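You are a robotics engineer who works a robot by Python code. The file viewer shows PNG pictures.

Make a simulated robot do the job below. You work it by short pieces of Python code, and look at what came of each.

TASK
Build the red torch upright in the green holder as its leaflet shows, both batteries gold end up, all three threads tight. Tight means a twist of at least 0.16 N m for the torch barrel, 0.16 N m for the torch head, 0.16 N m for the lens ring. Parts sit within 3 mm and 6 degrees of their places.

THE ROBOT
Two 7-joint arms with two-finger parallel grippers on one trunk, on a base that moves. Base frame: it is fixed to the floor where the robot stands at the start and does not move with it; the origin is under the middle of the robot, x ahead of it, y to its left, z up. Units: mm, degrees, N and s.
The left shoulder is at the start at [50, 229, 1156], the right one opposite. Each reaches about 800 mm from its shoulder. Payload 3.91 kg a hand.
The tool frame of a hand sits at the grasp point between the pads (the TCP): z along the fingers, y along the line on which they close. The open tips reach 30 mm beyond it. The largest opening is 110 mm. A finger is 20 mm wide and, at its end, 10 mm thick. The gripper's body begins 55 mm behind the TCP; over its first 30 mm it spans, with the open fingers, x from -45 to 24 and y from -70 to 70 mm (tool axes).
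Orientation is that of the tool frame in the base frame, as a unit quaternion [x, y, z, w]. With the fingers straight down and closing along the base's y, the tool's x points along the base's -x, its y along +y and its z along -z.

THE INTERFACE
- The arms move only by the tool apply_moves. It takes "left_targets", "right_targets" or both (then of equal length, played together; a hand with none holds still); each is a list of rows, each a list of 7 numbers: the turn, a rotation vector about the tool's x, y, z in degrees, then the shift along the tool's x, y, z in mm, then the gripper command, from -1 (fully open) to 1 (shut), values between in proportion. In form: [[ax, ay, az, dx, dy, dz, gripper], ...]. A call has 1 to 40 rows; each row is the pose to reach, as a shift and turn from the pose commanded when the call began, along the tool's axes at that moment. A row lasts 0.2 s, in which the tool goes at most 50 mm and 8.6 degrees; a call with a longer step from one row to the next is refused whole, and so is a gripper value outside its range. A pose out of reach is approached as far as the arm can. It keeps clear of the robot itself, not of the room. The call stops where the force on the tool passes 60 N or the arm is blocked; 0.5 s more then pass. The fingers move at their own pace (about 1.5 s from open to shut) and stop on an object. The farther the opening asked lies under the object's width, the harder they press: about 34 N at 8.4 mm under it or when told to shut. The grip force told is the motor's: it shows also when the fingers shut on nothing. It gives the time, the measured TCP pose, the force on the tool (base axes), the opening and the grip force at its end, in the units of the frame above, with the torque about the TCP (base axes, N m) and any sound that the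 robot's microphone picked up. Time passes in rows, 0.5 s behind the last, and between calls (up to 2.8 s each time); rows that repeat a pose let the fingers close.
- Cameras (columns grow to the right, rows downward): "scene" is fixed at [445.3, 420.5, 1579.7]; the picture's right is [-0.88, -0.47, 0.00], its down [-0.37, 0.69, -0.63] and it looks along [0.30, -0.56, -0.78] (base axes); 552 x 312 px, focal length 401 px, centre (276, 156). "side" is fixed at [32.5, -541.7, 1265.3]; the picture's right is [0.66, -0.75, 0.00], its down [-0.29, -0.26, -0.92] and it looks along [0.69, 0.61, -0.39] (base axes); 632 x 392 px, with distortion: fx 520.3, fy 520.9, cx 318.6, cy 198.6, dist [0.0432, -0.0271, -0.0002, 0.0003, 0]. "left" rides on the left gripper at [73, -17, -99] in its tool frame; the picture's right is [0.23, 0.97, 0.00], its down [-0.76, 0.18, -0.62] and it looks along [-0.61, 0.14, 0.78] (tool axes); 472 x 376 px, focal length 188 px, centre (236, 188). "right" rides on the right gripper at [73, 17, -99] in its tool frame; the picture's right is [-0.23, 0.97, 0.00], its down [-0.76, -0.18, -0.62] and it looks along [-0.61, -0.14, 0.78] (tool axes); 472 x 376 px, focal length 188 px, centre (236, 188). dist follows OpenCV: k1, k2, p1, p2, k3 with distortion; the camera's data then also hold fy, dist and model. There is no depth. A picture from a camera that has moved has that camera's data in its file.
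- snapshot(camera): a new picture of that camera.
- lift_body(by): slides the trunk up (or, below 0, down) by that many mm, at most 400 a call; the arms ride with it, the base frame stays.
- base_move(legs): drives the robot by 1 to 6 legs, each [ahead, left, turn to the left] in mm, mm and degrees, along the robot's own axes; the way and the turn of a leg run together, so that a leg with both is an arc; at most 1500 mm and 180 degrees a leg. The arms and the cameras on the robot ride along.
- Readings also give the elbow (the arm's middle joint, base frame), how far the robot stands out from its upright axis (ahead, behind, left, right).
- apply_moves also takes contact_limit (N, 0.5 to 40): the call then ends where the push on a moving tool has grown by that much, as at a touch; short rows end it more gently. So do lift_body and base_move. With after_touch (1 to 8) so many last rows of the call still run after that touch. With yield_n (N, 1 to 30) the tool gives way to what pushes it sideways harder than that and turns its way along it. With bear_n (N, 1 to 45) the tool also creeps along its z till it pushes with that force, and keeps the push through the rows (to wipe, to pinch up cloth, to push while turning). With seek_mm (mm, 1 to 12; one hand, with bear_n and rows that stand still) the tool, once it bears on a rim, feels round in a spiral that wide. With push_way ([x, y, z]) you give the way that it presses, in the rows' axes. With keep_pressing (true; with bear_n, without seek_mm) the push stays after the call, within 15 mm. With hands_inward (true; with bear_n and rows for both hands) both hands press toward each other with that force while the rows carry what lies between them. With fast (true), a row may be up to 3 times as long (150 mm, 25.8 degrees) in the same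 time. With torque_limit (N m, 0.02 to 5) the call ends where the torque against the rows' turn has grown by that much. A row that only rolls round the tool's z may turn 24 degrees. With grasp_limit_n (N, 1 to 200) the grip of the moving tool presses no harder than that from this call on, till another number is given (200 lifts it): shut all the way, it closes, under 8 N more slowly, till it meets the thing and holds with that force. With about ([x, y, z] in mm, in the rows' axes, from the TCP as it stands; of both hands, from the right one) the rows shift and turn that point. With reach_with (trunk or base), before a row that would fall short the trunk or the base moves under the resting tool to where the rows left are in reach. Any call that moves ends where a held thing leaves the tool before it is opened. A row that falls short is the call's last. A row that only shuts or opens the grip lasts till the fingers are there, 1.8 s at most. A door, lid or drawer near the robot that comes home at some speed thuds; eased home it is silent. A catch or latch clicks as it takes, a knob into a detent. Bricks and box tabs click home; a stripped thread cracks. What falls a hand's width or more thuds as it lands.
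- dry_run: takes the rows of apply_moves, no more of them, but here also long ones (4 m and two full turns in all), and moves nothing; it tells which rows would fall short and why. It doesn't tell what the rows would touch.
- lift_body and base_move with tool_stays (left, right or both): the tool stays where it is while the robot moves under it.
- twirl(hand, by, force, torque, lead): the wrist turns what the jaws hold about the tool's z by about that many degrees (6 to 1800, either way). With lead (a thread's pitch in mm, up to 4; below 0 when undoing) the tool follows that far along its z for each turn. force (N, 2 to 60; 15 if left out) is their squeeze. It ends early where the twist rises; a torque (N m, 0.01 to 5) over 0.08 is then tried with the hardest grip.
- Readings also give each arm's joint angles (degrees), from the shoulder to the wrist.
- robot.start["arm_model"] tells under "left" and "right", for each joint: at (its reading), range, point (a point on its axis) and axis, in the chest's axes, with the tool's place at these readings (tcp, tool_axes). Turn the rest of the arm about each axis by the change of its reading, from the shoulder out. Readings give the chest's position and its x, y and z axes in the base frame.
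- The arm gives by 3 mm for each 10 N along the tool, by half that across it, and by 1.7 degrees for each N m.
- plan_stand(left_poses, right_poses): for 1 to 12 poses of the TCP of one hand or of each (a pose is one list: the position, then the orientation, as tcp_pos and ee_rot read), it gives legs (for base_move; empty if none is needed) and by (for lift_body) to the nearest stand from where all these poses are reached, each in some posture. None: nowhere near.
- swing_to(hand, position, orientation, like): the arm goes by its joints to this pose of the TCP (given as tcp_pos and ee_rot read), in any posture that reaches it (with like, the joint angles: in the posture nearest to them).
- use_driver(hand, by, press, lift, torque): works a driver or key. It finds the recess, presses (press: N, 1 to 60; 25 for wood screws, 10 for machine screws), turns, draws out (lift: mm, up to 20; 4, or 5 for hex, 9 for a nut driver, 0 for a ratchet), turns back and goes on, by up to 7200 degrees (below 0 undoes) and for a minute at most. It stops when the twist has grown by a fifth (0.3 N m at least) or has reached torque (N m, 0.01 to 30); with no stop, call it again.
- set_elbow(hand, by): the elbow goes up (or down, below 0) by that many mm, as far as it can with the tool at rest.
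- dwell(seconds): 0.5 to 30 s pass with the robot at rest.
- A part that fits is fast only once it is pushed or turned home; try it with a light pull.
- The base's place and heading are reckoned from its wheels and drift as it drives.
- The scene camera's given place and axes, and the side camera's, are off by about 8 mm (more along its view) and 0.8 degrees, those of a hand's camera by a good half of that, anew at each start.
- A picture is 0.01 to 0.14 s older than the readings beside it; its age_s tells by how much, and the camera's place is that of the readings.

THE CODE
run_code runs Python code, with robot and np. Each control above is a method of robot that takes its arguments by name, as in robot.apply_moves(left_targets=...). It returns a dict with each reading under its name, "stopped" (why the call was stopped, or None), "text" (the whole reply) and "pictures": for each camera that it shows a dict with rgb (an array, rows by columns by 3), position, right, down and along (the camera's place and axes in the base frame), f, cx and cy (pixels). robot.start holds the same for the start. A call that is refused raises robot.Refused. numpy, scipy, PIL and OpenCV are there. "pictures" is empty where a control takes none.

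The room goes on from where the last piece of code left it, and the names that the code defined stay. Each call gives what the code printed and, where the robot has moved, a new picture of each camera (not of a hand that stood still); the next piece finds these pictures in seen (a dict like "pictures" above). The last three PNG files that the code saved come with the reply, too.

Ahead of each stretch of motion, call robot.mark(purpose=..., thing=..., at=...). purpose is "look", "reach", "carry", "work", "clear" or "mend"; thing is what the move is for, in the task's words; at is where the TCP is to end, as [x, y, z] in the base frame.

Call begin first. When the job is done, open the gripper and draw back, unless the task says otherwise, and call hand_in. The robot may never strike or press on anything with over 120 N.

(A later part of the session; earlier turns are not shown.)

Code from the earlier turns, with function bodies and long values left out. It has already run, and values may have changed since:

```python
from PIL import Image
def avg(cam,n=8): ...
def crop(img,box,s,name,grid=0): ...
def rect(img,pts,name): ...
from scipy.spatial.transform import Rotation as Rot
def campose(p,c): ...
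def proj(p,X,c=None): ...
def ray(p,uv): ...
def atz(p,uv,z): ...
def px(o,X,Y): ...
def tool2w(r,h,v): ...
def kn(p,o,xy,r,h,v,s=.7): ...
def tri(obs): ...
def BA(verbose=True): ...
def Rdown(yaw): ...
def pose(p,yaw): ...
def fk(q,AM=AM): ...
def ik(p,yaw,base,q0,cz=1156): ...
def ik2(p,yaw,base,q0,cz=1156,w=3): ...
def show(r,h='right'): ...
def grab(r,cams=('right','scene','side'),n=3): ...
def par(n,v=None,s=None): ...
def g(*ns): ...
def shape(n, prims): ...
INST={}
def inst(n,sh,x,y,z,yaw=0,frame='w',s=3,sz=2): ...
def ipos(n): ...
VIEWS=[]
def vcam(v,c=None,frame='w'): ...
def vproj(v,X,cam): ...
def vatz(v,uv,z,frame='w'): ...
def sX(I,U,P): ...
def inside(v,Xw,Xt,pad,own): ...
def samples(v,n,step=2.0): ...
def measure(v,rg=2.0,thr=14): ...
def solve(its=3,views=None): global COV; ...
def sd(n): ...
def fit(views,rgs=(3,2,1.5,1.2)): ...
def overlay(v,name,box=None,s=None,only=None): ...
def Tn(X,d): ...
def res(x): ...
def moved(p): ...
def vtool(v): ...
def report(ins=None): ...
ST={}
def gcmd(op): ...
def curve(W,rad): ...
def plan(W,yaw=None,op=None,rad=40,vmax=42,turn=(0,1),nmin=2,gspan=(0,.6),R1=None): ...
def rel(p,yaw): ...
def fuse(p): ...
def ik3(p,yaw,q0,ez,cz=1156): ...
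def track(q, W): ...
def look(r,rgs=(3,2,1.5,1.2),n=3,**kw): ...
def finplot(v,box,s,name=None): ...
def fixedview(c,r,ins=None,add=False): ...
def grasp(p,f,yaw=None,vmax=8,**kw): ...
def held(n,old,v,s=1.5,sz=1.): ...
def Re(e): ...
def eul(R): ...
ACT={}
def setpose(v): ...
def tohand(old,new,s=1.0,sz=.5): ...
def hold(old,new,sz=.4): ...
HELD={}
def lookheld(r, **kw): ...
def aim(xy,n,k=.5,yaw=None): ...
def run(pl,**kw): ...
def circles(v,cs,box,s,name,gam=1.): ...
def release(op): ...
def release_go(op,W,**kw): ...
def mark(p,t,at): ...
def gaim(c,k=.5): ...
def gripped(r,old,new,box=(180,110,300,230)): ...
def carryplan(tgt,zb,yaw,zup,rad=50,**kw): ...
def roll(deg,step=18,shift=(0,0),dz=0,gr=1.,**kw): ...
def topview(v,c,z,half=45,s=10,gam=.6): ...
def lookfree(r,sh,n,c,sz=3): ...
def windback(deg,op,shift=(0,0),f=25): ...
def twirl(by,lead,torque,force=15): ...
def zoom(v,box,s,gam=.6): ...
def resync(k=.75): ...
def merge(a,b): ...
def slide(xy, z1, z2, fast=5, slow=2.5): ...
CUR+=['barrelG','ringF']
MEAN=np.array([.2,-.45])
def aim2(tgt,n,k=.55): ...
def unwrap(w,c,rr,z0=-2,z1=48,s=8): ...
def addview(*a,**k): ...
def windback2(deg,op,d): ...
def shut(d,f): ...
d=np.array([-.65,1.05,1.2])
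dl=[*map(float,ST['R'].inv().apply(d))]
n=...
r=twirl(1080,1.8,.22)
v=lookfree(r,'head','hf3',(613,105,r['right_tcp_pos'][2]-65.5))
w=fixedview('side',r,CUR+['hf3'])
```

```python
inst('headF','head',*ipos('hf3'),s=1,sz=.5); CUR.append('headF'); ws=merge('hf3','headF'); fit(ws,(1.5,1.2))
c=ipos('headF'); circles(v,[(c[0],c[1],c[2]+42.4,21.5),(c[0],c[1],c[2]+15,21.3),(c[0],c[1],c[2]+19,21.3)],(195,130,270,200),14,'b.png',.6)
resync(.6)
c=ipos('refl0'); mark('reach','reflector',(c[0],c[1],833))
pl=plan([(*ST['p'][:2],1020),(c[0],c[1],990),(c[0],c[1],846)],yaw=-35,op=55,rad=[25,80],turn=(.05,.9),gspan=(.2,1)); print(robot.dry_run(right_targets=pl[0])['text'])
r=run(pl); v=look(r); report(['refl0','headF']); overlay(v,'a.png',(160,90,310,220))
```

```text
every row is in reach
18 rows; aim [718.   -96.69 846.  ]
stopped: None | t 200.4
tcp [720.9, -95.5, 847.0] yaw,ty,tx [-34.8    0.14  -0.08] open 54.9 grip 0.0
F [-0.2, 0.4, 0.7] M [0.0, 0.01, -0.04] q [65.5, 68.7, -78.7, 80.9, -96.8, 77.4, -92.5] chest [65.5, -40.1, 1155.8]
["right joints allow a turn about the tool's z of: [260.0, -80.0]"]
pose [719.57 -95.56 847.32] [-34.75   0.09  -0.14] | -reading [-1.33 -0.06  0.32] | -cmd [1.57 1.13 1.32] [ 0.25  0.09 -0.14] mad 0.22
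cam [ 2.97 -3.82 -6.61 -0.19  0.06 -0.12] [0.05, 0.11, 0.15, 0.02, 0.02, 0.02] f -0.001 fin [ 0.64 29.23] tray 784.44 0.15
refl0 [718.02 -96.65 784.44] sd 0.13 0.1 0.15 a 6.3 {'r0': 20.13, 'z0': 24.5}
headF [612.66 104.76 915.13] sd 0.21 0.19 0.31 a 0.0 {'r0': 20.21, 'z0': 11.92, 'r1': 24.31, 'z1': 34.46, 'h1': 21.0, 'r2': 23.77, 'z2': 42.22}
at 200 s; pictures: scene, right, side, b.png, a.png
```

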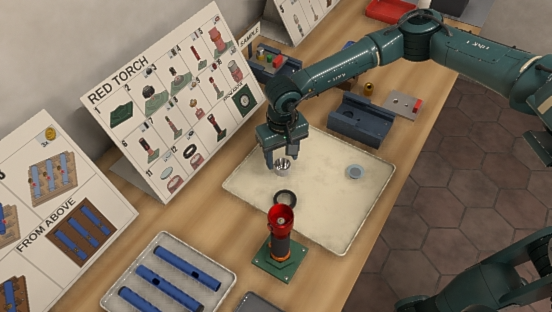

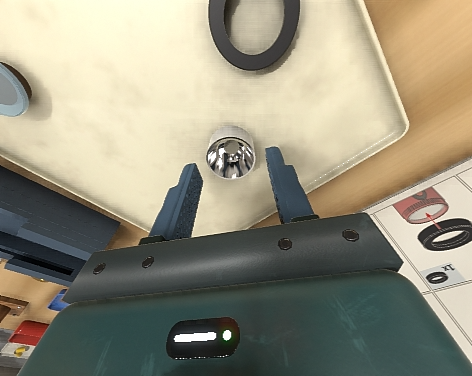

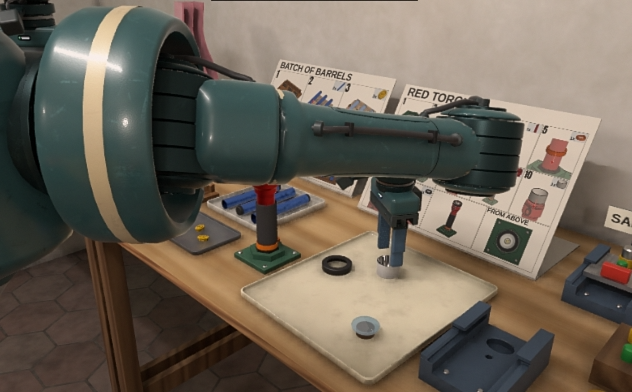

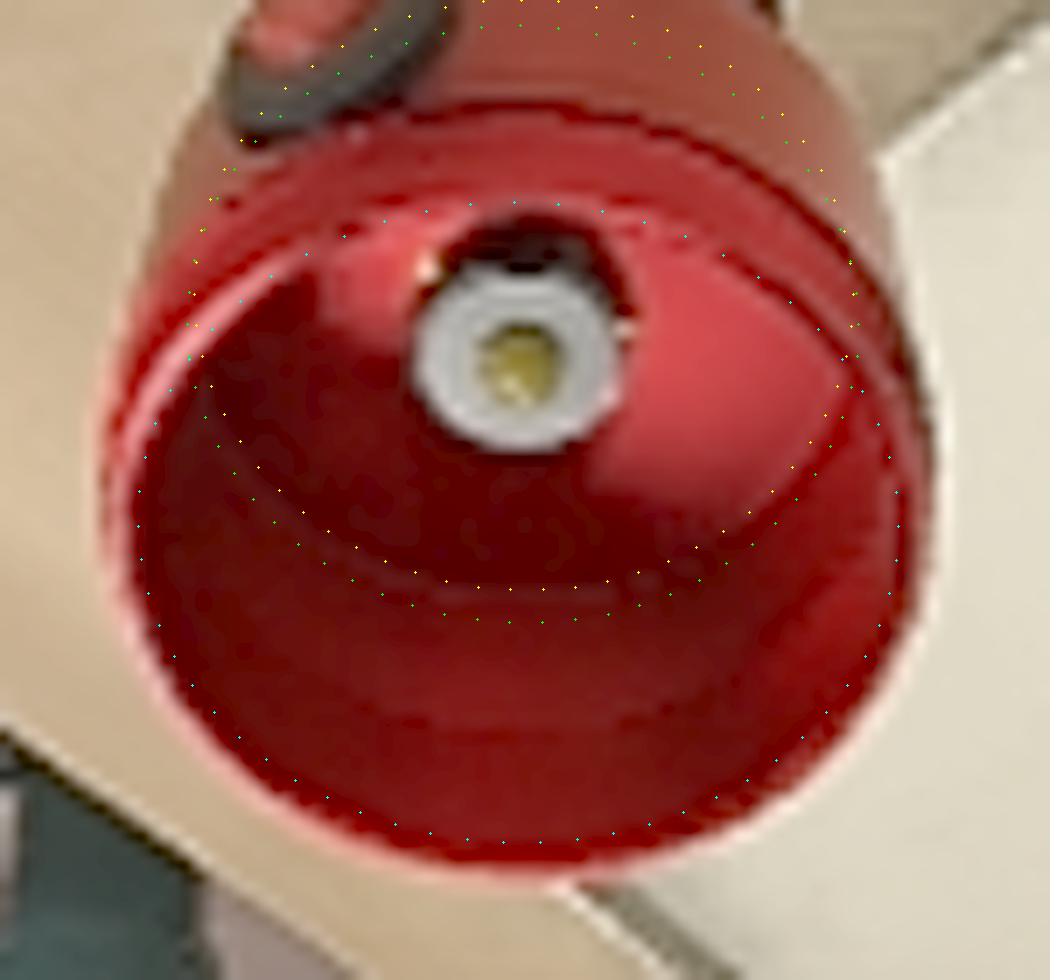

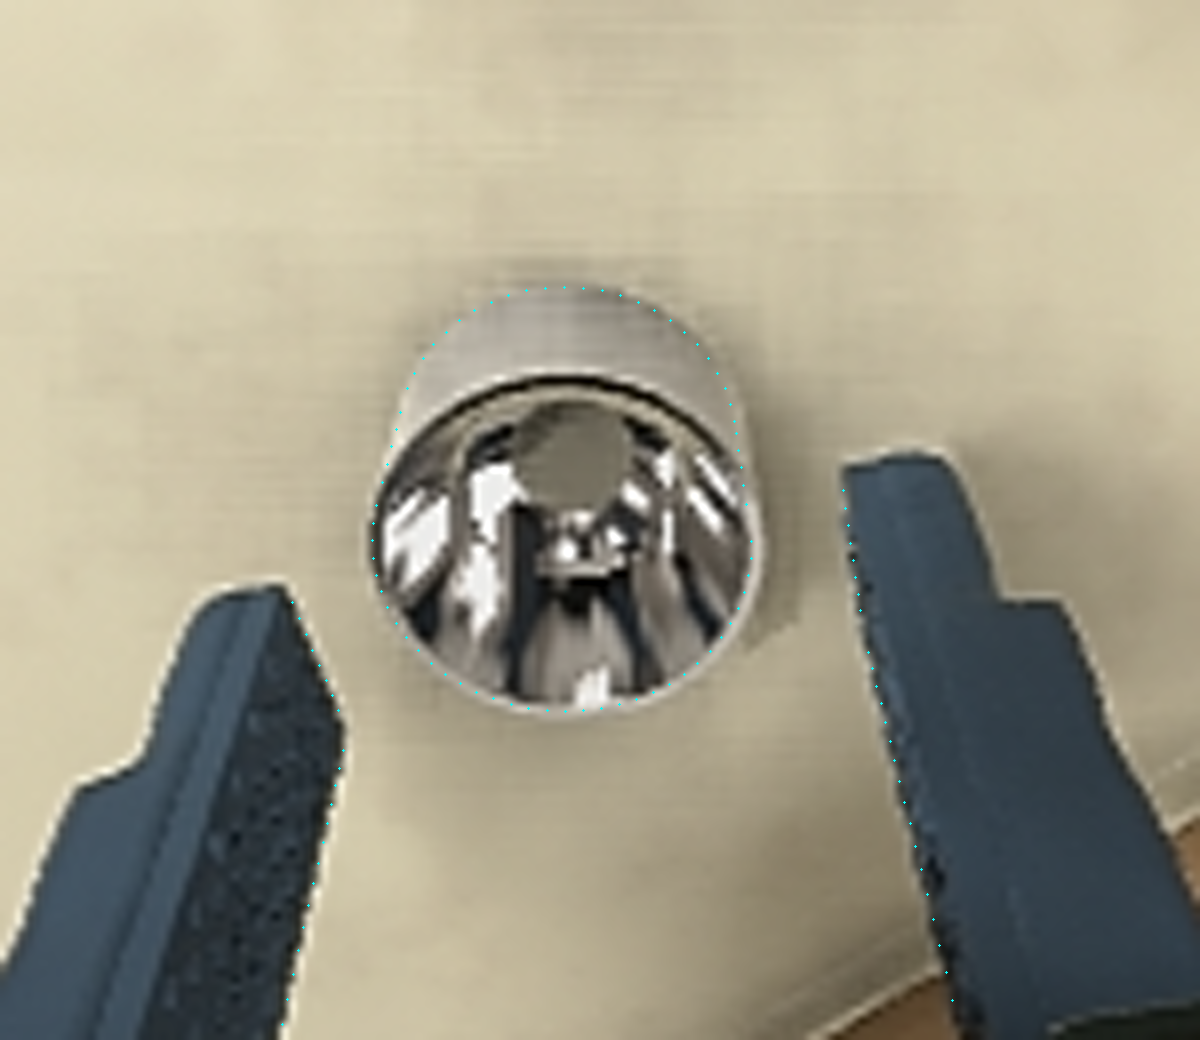

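```python
resync(.5)
shape('reflB',[(0,20.9,24.3,19.7)]); par('reflB.r0',20.9,.05); INST['refl0']['sh']='reflB'; fit([w for w in VIEWS if 'refl0' in w['insts']],(1.2,)); setpose(v); report(['refl0'])
r=grasp((*gaim(ipos('refl0'),.2),832.6),14,vmax=10)
v=gripped(r,'refl0','refl1',(170,100,300,230))
if 39<r['right_opening']<44 and HELD['c'][2]<50.5:
    c=ipos('headF'); mark('carry','reflector',(c[0],c[1],989))
    r=run(carryplan(c-[*MEAN,0],962.5,-15,(1030,1042),rad=[110,28]))
    v,n=lookheld(r); report(['headF']); overlay(v,'b.png',(175,85,295,210))
```

```text
pose [719.56 -95.58 847.36] [-34.75   0.09  -0.13] | -reading [-1.34 -0.08  0.36] | -cmd [0.77 0.54 0.7 ] [ 0.12  0.04 -0.06] mad 0.34
cam [ 3.   -3.87 -6.47 -0.18  0.05 -0.12] [0.05, 0.11, 0.16, 0.02, 0.02, 0.02] f -0.0011 fin [ 0.63 29.33] tray 784.4 0.16
refl0 [718.26 -96.71 784.4 ] sd 0.12 0.1 0.16 a -8.9 {'r0': 20.87, 'z0': 24.42, 'h0': 20.0}
3 rows; aim [718.1  -96.82 832.6 ]
stopped: None | t 202.3
tcp [717.8, -98.0, 831.5] yaw,ty,tx [-34.8    0.14  -0.08] open 40.3 grip 11.9
F [-1.2, -0.1, -0.6] M [-0.04, 0.01, -0.02] q [63.9, 68.3, -79.1, 80.2, -97.1, 75.2, -92.7] chest [65.5, -40.1, 1155.8]
["right joints allow a turn about the tool's z of: [260.0, -80.0]"]
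pose [718.02 -97.75 831.86] [-34.74   0.11  -0.05] | -reading [0.22 0.25 0.36] | -cmd [-0.08 -0.93 -0.74] [0.13 0.06 0.02] mad 0.22
cam [ 3.   -3.91 -6.46 -0.2   0.05 -0.12] [0.05, 0.11, 0.16, 0.02, 0.02, 0.02] f -0.0014 fin [ 0.64 29.33] tray 784.41 0.16
refl1 [717.1  -97.   784.41] sd 0.17 0.17 0.16 a -10.2 {'r0': 20.89, 'z0': 24.57, 'h0': 20.1}
held [ 1.13  0.18 47.45] 24.5
dry: every row is in reach
14 rows; aim [ 613.6   104.87 1009.95]
stopped: None | t 205.5
tcp [611.1, 105.8, 1009.7] yaw,ty,tx [-14.93   0.13  -0.1 ] open 40.3 grip 12.1
F [-0.3, 0.2, -1.5] M [0.0, 0.02, 0.03] q [87.0, 45.2, -77.7, 89.2, -92.2, 100.2, -80.9] chest [65.2, -41.6, 1156.2]
["right joints allow a turn about the tool's z of: [250.0, -90.0]"]
pose [ 612.18  105.   1009.55] [-14.96   0.09  -0.1 ] | -reading [ 1.08 -0.8  -0.15] | -cmd [-1.42  0.13 -0.4 ] [ 0.04  0.09 -0.1 ] mad 0.19
free z, in tool [-0.4  -0.29 49.7 ]
pose [ 612.14  105.04 1009.86] [-14.97   0.09  -0.09] | -reading [ 1.04 -0.76  0.16] | -cmd [-1.46  0.17 -0.09] [ 0.03  0.09 -0.09] mad 0.23
refl1h1 [611.37 105.12 962.34] a 20.0 in tool [ 7.100e-01 -4.000e-02  4.752e+01]
cam [ 3.   -3.87 -6.57 -0.2   0.06 -0.12] [0.05, 0.11, 0.15, 0.02, 0.02, 0.02] f -0.0012 fin [ 0.64 29.27] tray 784.45 0.15
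headF [613.01 105.1  915.7 ] sd 0.15 0.16 0.29 a 5.2 {'r0': 20.19, 'z0': 11.83, 'r1': 24.25, 'z1': 34.64, 'h1': 21.0, 'r2': 23.99, 'z2': 41.84}
at 206 s; pictures: scene, right, side, a.png, b.png
```

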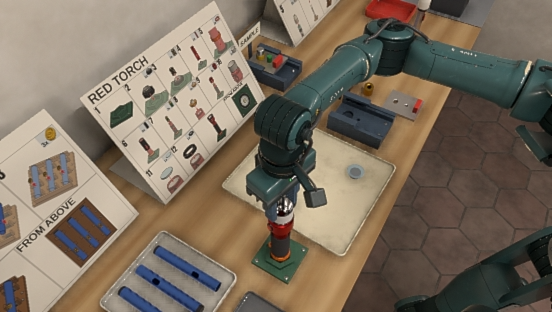

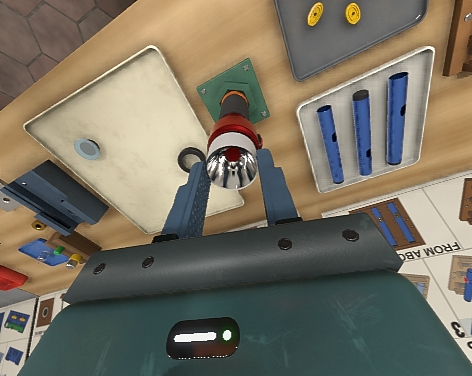

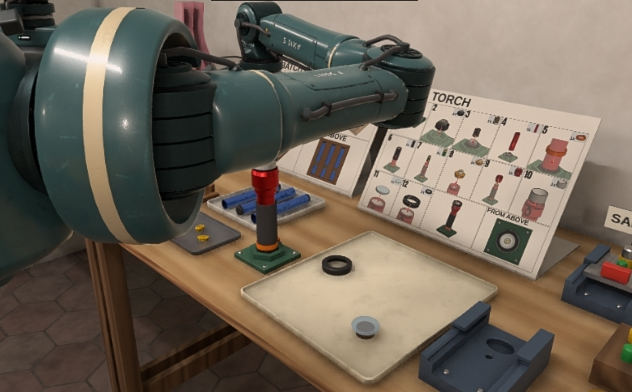

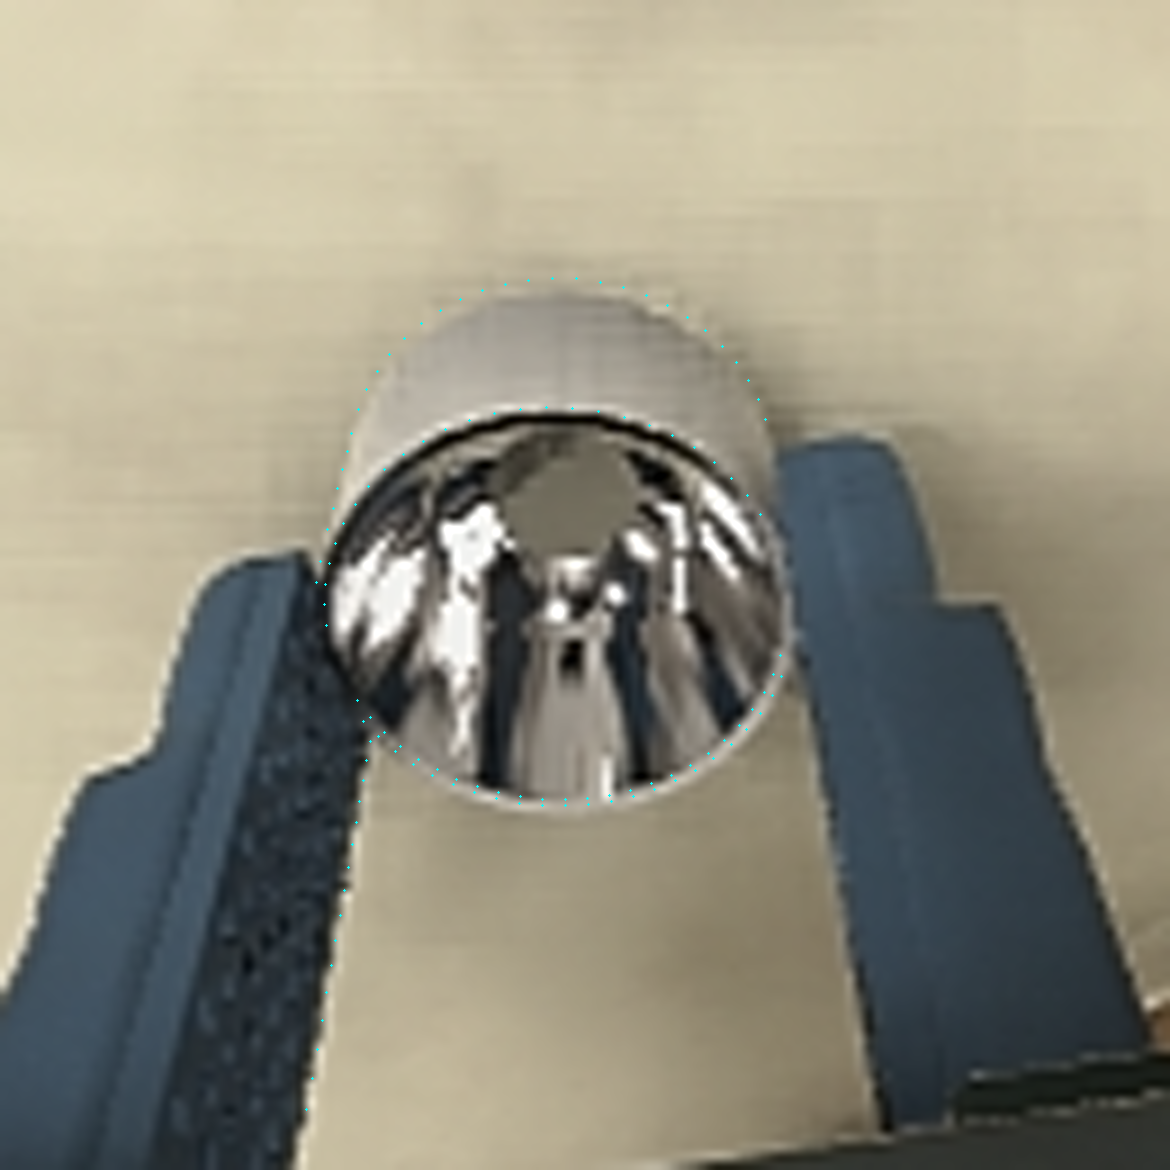

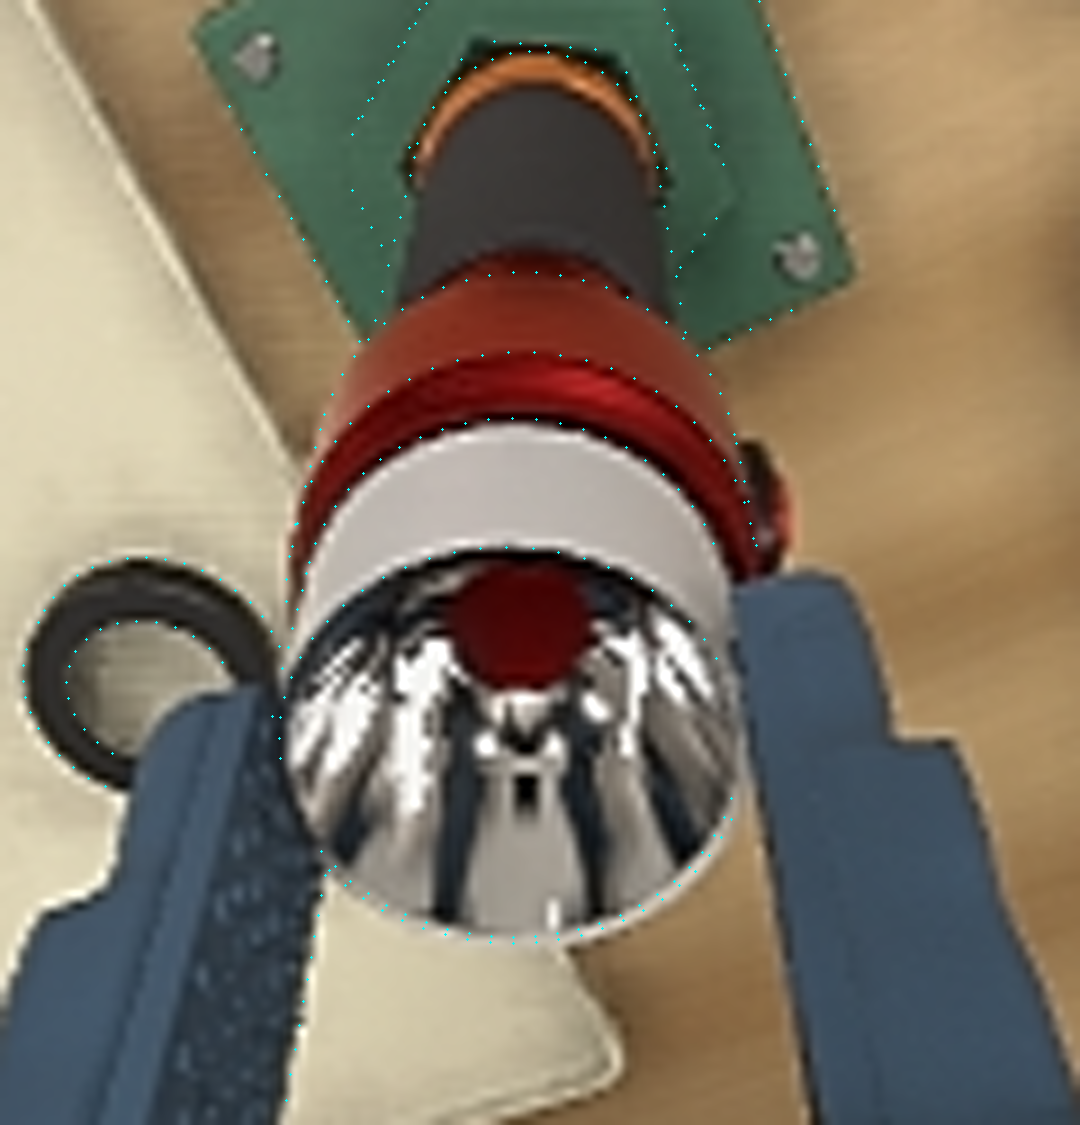

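```python
MEAN=np.array([-.2,-.2])
xy=aim2((612.75,105.05),n,.55)
r=run(slide(xy,1001,989,fast=4),contact_limit=3)
v=look(r); overlay(v,'a.png',(175,85,295,210))
if not r['stopped'] or ACT['p'][2]<991:
    mark('clear','reflector',ST['p']); r=release(54)
    v=look(r); c=ipos('headF'); circles(v,[(c[0],c[1],954.5,20)],(195,125,270,200),14,'b.png',.8)
```

```text
7 rows; aim [614.38 104.94 989.  ]
stopped: stopped in row 7 (right hand): the force on the tool changed by as much as was asked; the commanded pose now lies on the row's line, as far along as the tool got | t 207.8
tcp [615.0, 104.0, 990.8] yaw,ty,tx [-1.493e+01  1.000e-02 -1.100e-01] open 40.3 grip 12.8
F [0.6, -1.1, 1.3] M [0.01, -0.01, 0.01] q [85.1, 45.5, -78.4, 89.3, -93.5, 98.1, -81.2] chest [65.1, -41.5, 1156.1]
["right joints allow a turn about the tool's z of: [250.0, -90.0]"]
pose [613.74 104.73 990.03] [-14.93   0.12  -0.08] | -reading [-1.26  0.73 -0.77] | -cmd [-0.64 -0.21 -0.77] [ 0.07  0.12 -0.08] mad 0.17
1 rows; aim [614.38 104.94 990.8 ]
stopped: None | t 208.3
tcp [615.0, 104.0, 990.7] yaw,ty,tx [-1.493e+01  1.000e-02 -1.100e-01] open 54.6 grip 0.1
F [-0.1, 0.2, 0.1] M [-0.03, -0.04, -0.02] q [85.1, 45.5, -78.4, 89.3, -93.5, 98.1, -81.1] chest [65.2, -41.5, 1156.2]
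["right joints allow a turn about the tool's z of: [250.0, -90.0]"]
pose [613.74 104.83 989.86] [-14.91   0.12  -0.09] | -reading [-1.26  0.83 -0.84] | -cmd [-0.64 -0.1  -0.94] [ 0.09  0.12 -0.09] mad 0.16
at 208 s; pictures: scene, right, side, a.png, b.png
```

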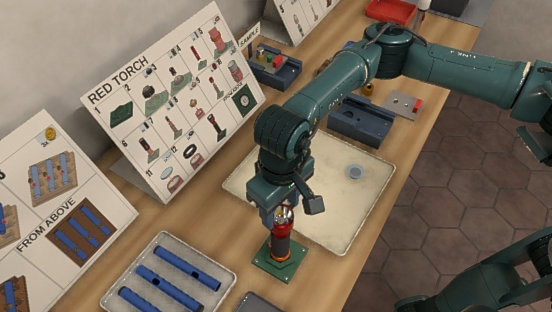

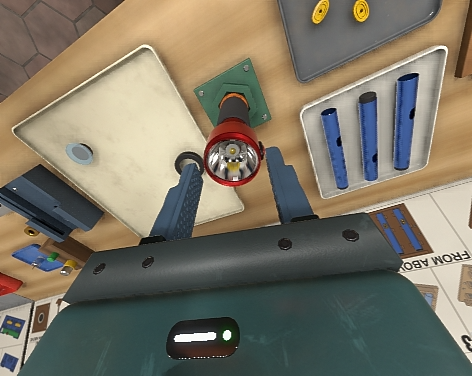

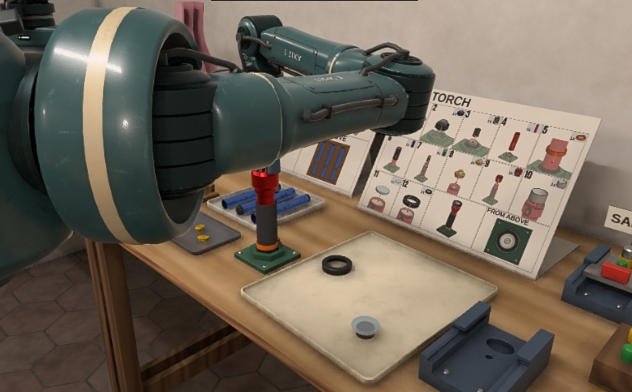

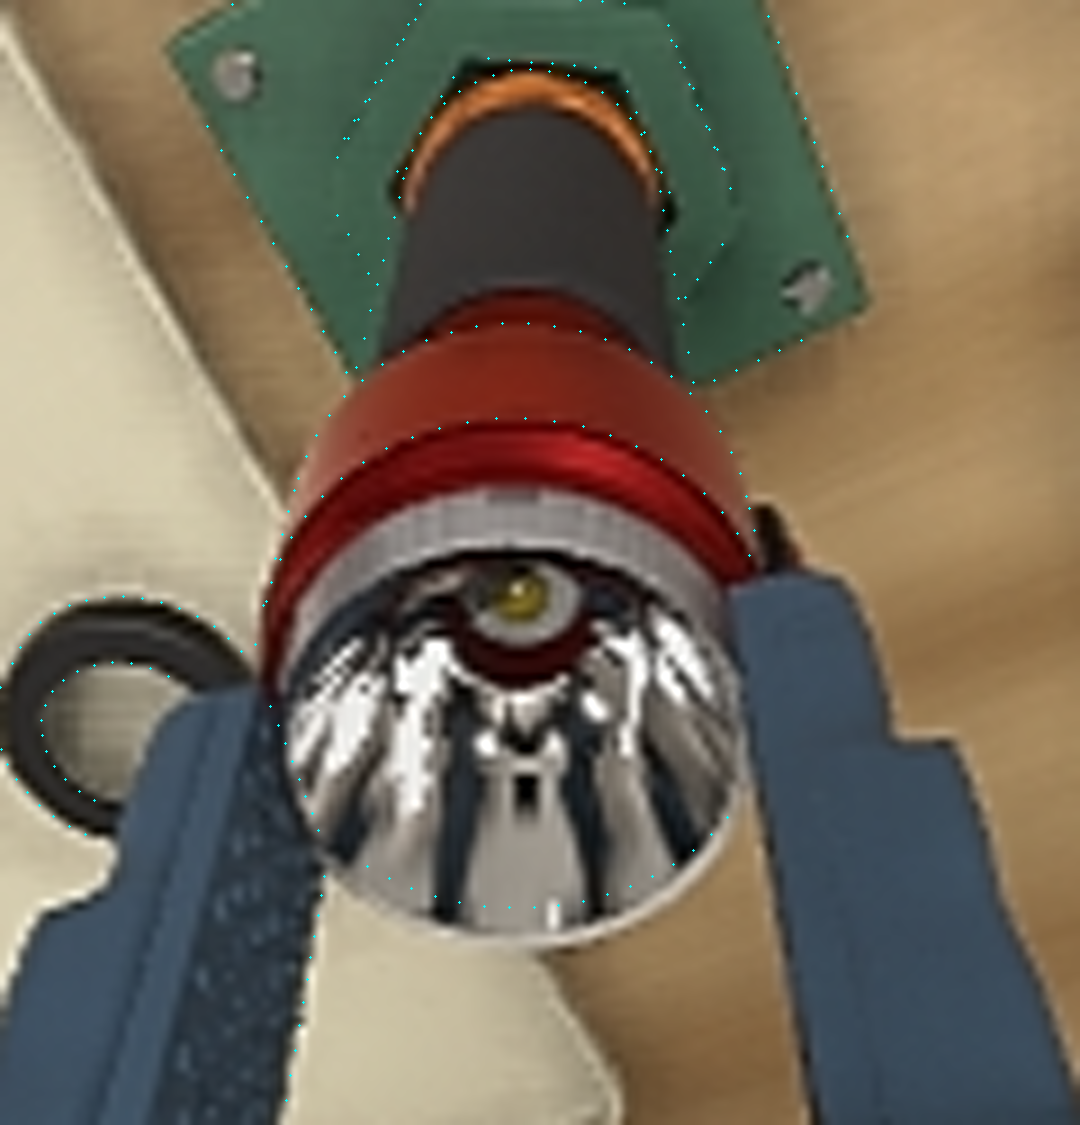

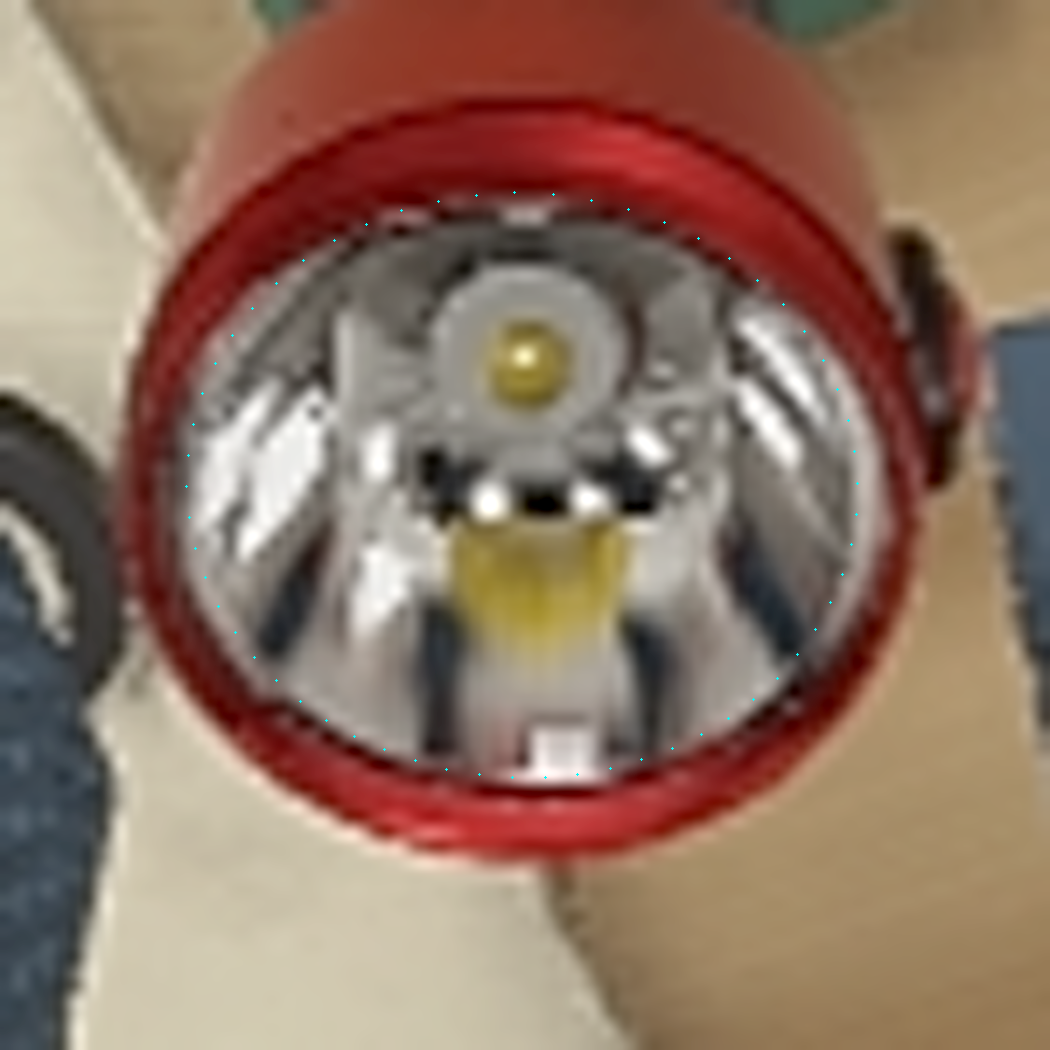

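```python
ST['p'][2]=990.
c=ipos('lens0'); print(c); mark('reach','lens',(c[0],c[1],827.5))
pl=plan([(*ST['p'][:2],1020),(c[0],c[1],970),(c[0],c[1],837)],yaw=-15,rad=[22,80])
d=robot.dry_run(right_targets=pl[0]+[rel((c[0],c[1],827),-15),rel((c[0],c[1],1000),-15),rel((613,105,1020),-15),rel((613,105,988),-15)])['text']; print(d)
r=run(pl); v=look(r); fit(VIEWS,(1.2,)); setpose(v); report(['lens0','ped0','headF']); print(sd('lens.z0'),sd('lens.r0')); overlay(v,'a.png',(180,105,290,205))
ims=[]
for k in ['refl1','head1','b21']:
    w=[w for w in VIEWS if k in w['insts']][0]; u=vproj(w,ipos('lens0'),vcam(w)).astype(int); u=np.maximum(u,45)
    overlay(w,'t.png',(u[0]-45,u[1]-45,u[0]+45,u[1]+45),6); ims.append(np.array(Image.open('t.png')))
Image.fromarray(np.hstack(ims)).save('t.png')
```

```text
[ 555.3664708  -171.62056511  796.23241066]
every row is in reach
15 rows; aim [ 555.37 -171.62  837.  ]
stopped: None | t 211.8
tcp [554.0, -173.9, 837.7] yaw,ty,tx [-1.493e+01  1.000e-02 -1.100e-01] open 54.6 grip 0.1
F [0.1, 0.3, 0.4] M [0.03, 0.01, 0.0] q [61.3, 95.3, -89.9, 122.6, -104.0, 65.0, -93.9] chest [65.2, -41.5, 1156.2]
["right joints allow a turn about the tool's z of: [260.0, -70.0]"]
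pose [ 554.23 -173.16  837.52] [-14.93   0.08  -0.12] | -reading [ 0.23  0.74 -0.18] | -cmd [-1.14 -1.54  0.52] [ 0.07  0.08 -0.12] mad 0.23
pose [ 554.3  -173.14  837.5 ] [-14.93   0.08  -0.13] | -reading [ 0.3   0.76 -0.2 ] | -cmd [-1.07 -1.52  0.5 ] [ 0.07  0.08 -0.13] mad 0.24
cam [ 3.03 -3.96 -6.34 -0.19  0.05 -0.12] [0.05, 0.11, 0.15, 0.02, 0.02, 0.02] f -0.0015 fin [ 0.61 29.42] tray 784.31 0.14
lens0 [ 555.37 -171.66  796.13] sd 0.12 0.13 0.17 a -0.0 {'r0': 20.63, 'z0': 3.81}
ped0 [ 555.27 -171.86  784.31] sd 0.14 0.18 0.14 a 0.0 {'r0': 14.34, 'z0': 12.0}
headF [613.06 105.14 915.83] sd 0.13 0.12 0.24 a 1.4 {'r0': 20.19, 'z0': 11.75, 'r1': 24.2, 'z1': 34.61, 'h1': 21.0, 'r2': 23.99, 'z2': 41.75}
0.15528880030385955 0.04735298124887659
at 212 s; pictures: scene, right, side, a.png, t.png
```

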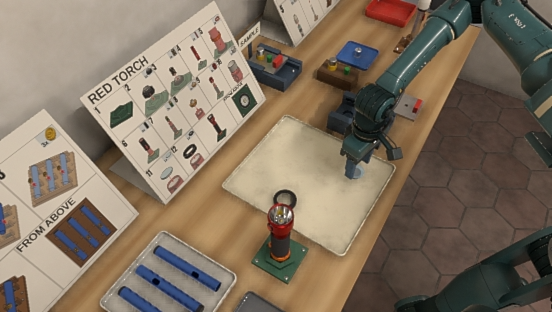

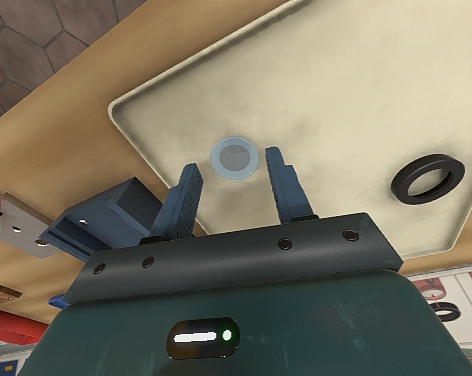

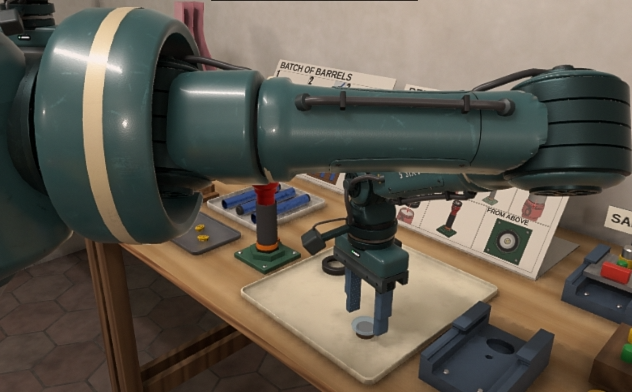

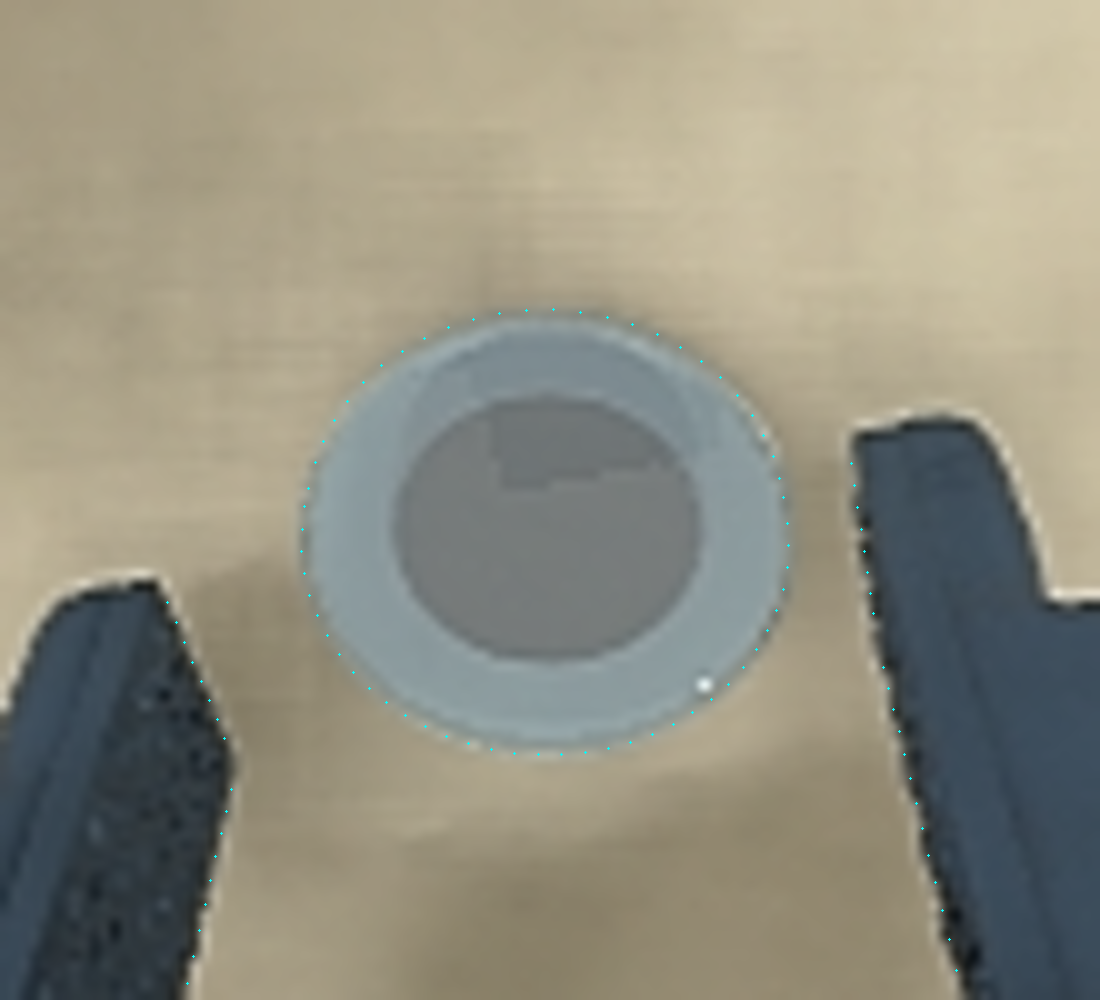

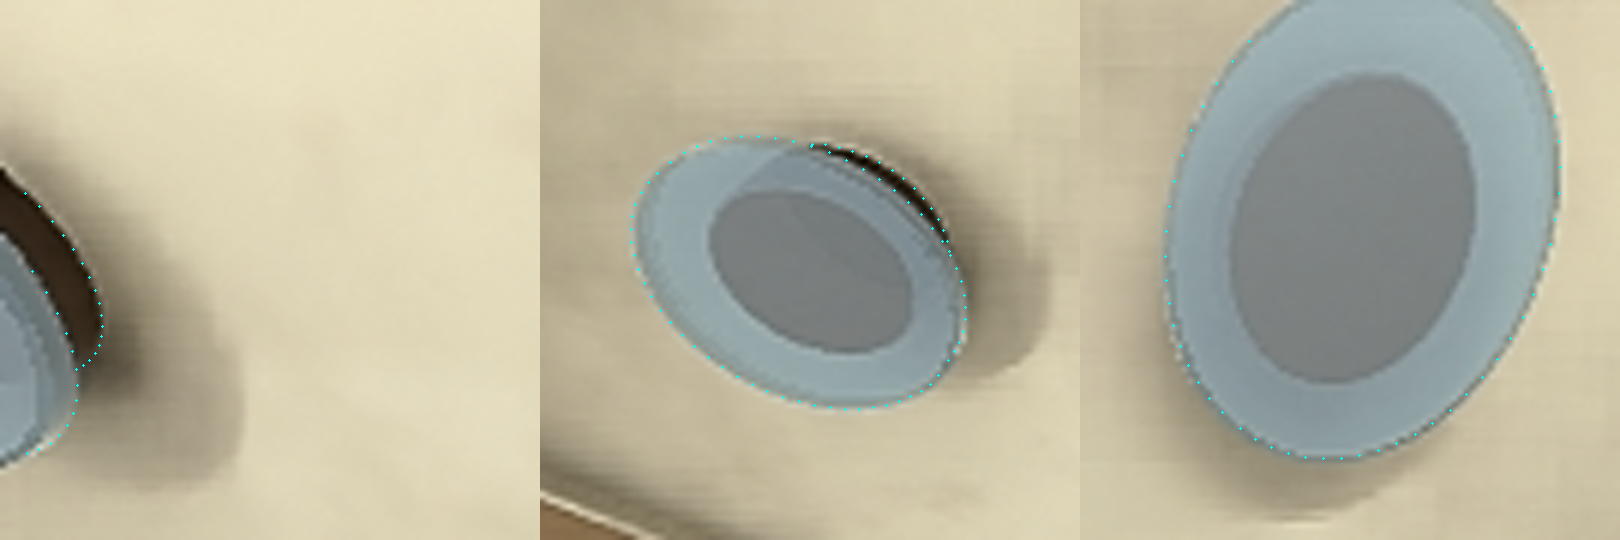

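```python
resync(.5)
r=run(plan([(*gaim(ipos('lens0'),.1),827.1)],vmax=8,op=48,gspan=(0,1)))
v=look(r); dz=ACT['p'][2]-30-ipos('lens0')[2]; print('tips over lens bottom',dz,'in tool',ACT['R'].inv().apply(ipos('lens0')-ACT['p']))
if 0<dz<1.8:
    r=run(([[0,0,0,0,0,0,1.]],[ST['p']],ST['R'],1.),grasp_limit_n=10)
    v=gripped(r,'lens0','lens1',(180,105,290,205))
else: overlay(v,'a.png',(180,105,290,205))
```

```text
2 rows; aim [ 555.42 -171.59  827.1 ]
stopped: None | t 212.4
tcp [554.8, -172.8, 826.3] yaw,ty,tx [-14.93   0.13  -0.1 ] open 47.6 grip 0.0
F [0.1, 0.4, 0.1] M [-0.06, -0.01, 0.01] q [60.3, 94.2, -90.8, 121.6, -105.1, 63.4, -93.4] chest [65.2, -41.5, 1156.2]
["right joints allow a turn about the tool's z of: [260.0, -70.0]"]
pose [ 554.09 -172.82  826.46] [-14.96   0.15  -0.1 ] | -reading [-0.71 -0.02  0.16] | -cmd [-1.33 -1.23 -0.64] [ 0.01  0.11 -0.04] mad 0.2
tips over lens bottom 0.34092857713403646 in tool [-1.04169888  1.55711898 30.33523516]
1 rows; aim [ 555.42 -171.59  827.1 ]
stopped: None | t 213.4
tcp [554.8, -172.8, 826.4] yaw,ty,tx [-14.93   0.13  -0.1 ] open 40.8 grip 7.4
F [-0.2, 0.0, -0.3] M [-0.01, -0.02, -0.02] q [60.2, 94.2, -90.8, 121.6, -105.1, 63.4, -93.4] chest [65.2, -41.5, 1156.2]
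["right joints allow a turn about the tool's z of: [260.0, -70.0]"]
pose [ 554.53 -172.57  826.25] [-14.97   0.13  -0.1 ] | -reading [-0.27  0.23 -0.15] | -cmd [-0.89 -0.99 -0.85] [-0.    0.1  -0.03] mad 0.23
cam [ 3.01 -3.98 -6.36 -0.2   0.06 -0.12] [0.05, 0.11, 0.15, 0.02, 0.02, 0.02] f -0.0016 fin [ 0.61 29.42] tray 784.32 0.15
lens1 [ 555.2  -172.76  796.16] sd 0.3 0.35 0.17 a 0.1 {'r0': 20.62, 'z0': 3.81}
held [-0.75  0.06 30.09] 15.0
at 213 s; pictures: scene, right, side, a.png
```

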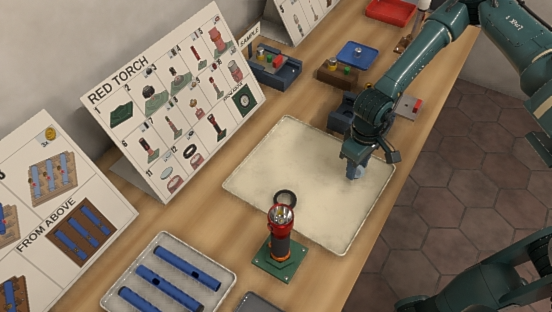

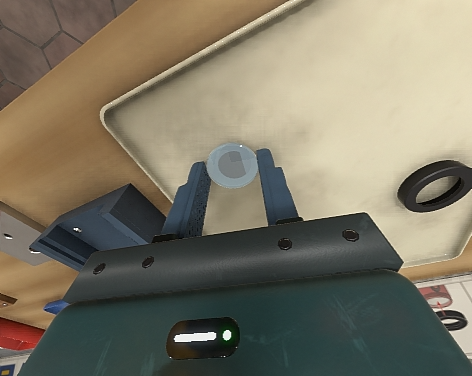

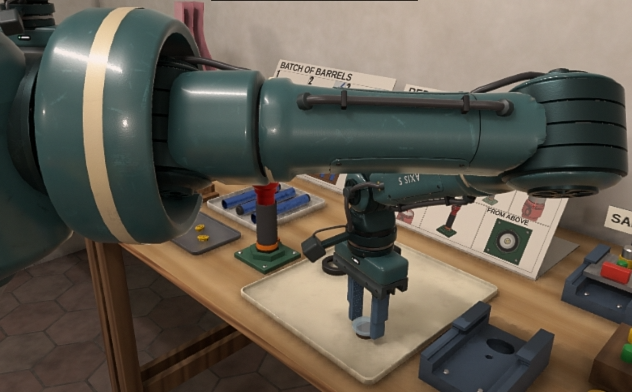

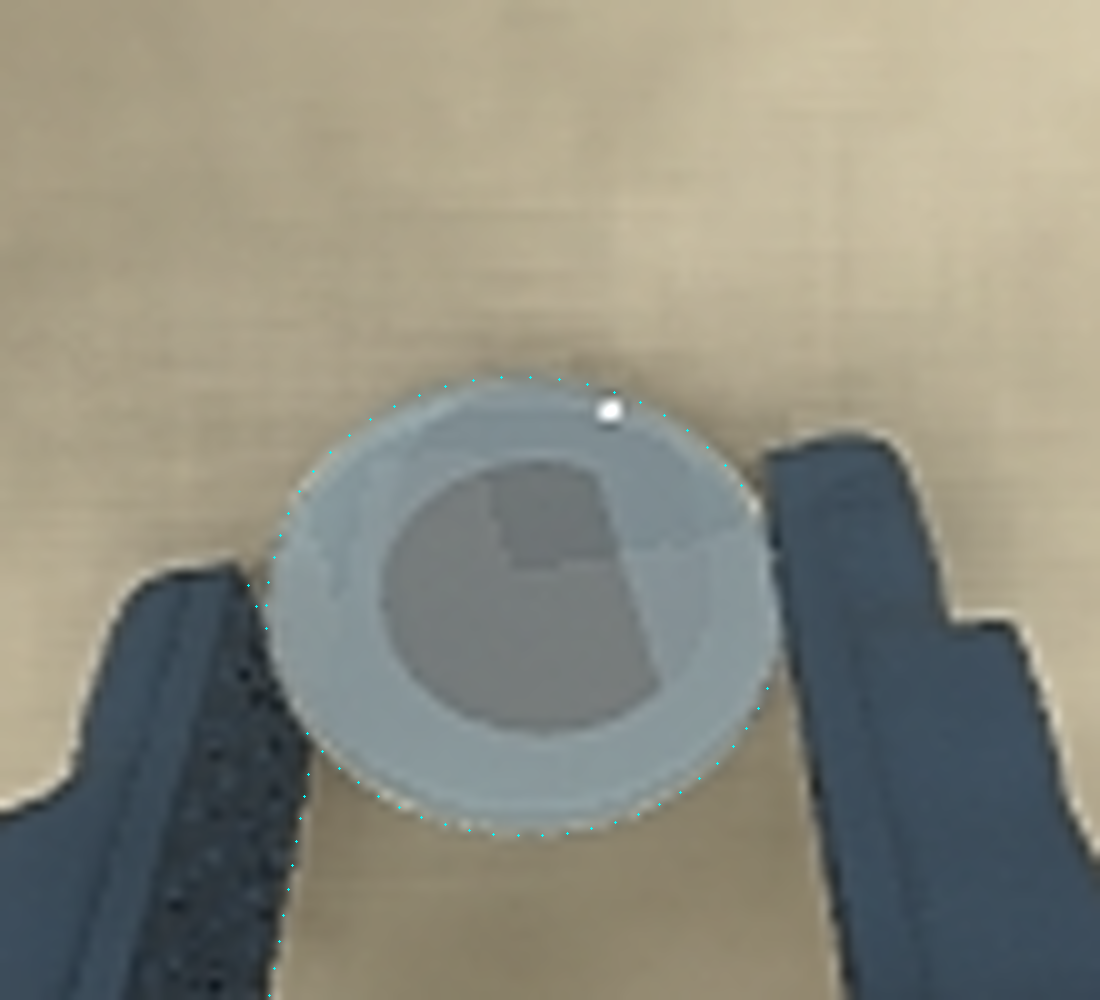

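```python
c=ipos('headF'); mark('carry','lens',(c[0],c[1],988.5))
r=run(carryplan((613.3,105.4),962.5,-15,(1000,1025),rad=[115,28]))
v,n=lookheld(r); report(['headF']); overlay(v,'a.png',(175,85,295,210))
w=fixedview('scene',r,CUR+[n]); overlay(w,'b.png',(250,180,320,250),14)
```

```text
dry: every row is in reach
15 rows; aim [612.57 105.59 992.59]
stopped: None | t 216.7
tcp [612.6, 107.7, 990.8] yaw,ty,tx [-14.93   0.14  -0.21] open 40.8 grip 7.9
F [0.5, -0.1, 0.7] M [0.04, -0.02, 0.01] q [83.8, 44.9, -76.3, 89.0, -94.5, 99.4, -81.2] chest [65.2, -41.6, 1156.2]
["right joints allow a turn about the tool's z of: [250.0, -90.0]"]
pose [613.07 106.61 991.03] [-15.     0.12  -0.19] | -reading [ 0.47 -1.09  0.23] | -cmd [ 0.49  1.02 -1.56] [-0.    0.12 -0.19] mad 0.16
free z, in tool [-0.75  0.22 30.43]
pose [613.05 106.62 991.1 ] [-15.     0.11  -0.19] | -reading [ 0.45 -1.08  0.3 ] | -cmd [ 0.48  1.03 -1.49] [-0.    0.11 -0.19] mad 0.16
lens1h1 [613.64 106.64 960.98] a 0.1 in tool [-0.59  0.28 30.12]
cam [ 3.01 -3.94 -6.4  -0.2   0.06 -0.12] [0.05, 0.11, 0.15, 0.02, 0.02, 0.02] f -0.0016 fin [ 0.61 29.36] tray 784.36 0.15
headF [613.01 105.19 915.88] sd 0.12 0.12 0.23 a 1.4 {'r0': 20.19, 'z0': 11.79, 'r1': 24.23, 'z1': 34.67, 'h1': 21.0, 'r2': 24.04, 'z2': 41.78}
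at 217 s; pictures: scene, right, side, a.png, b.png
```

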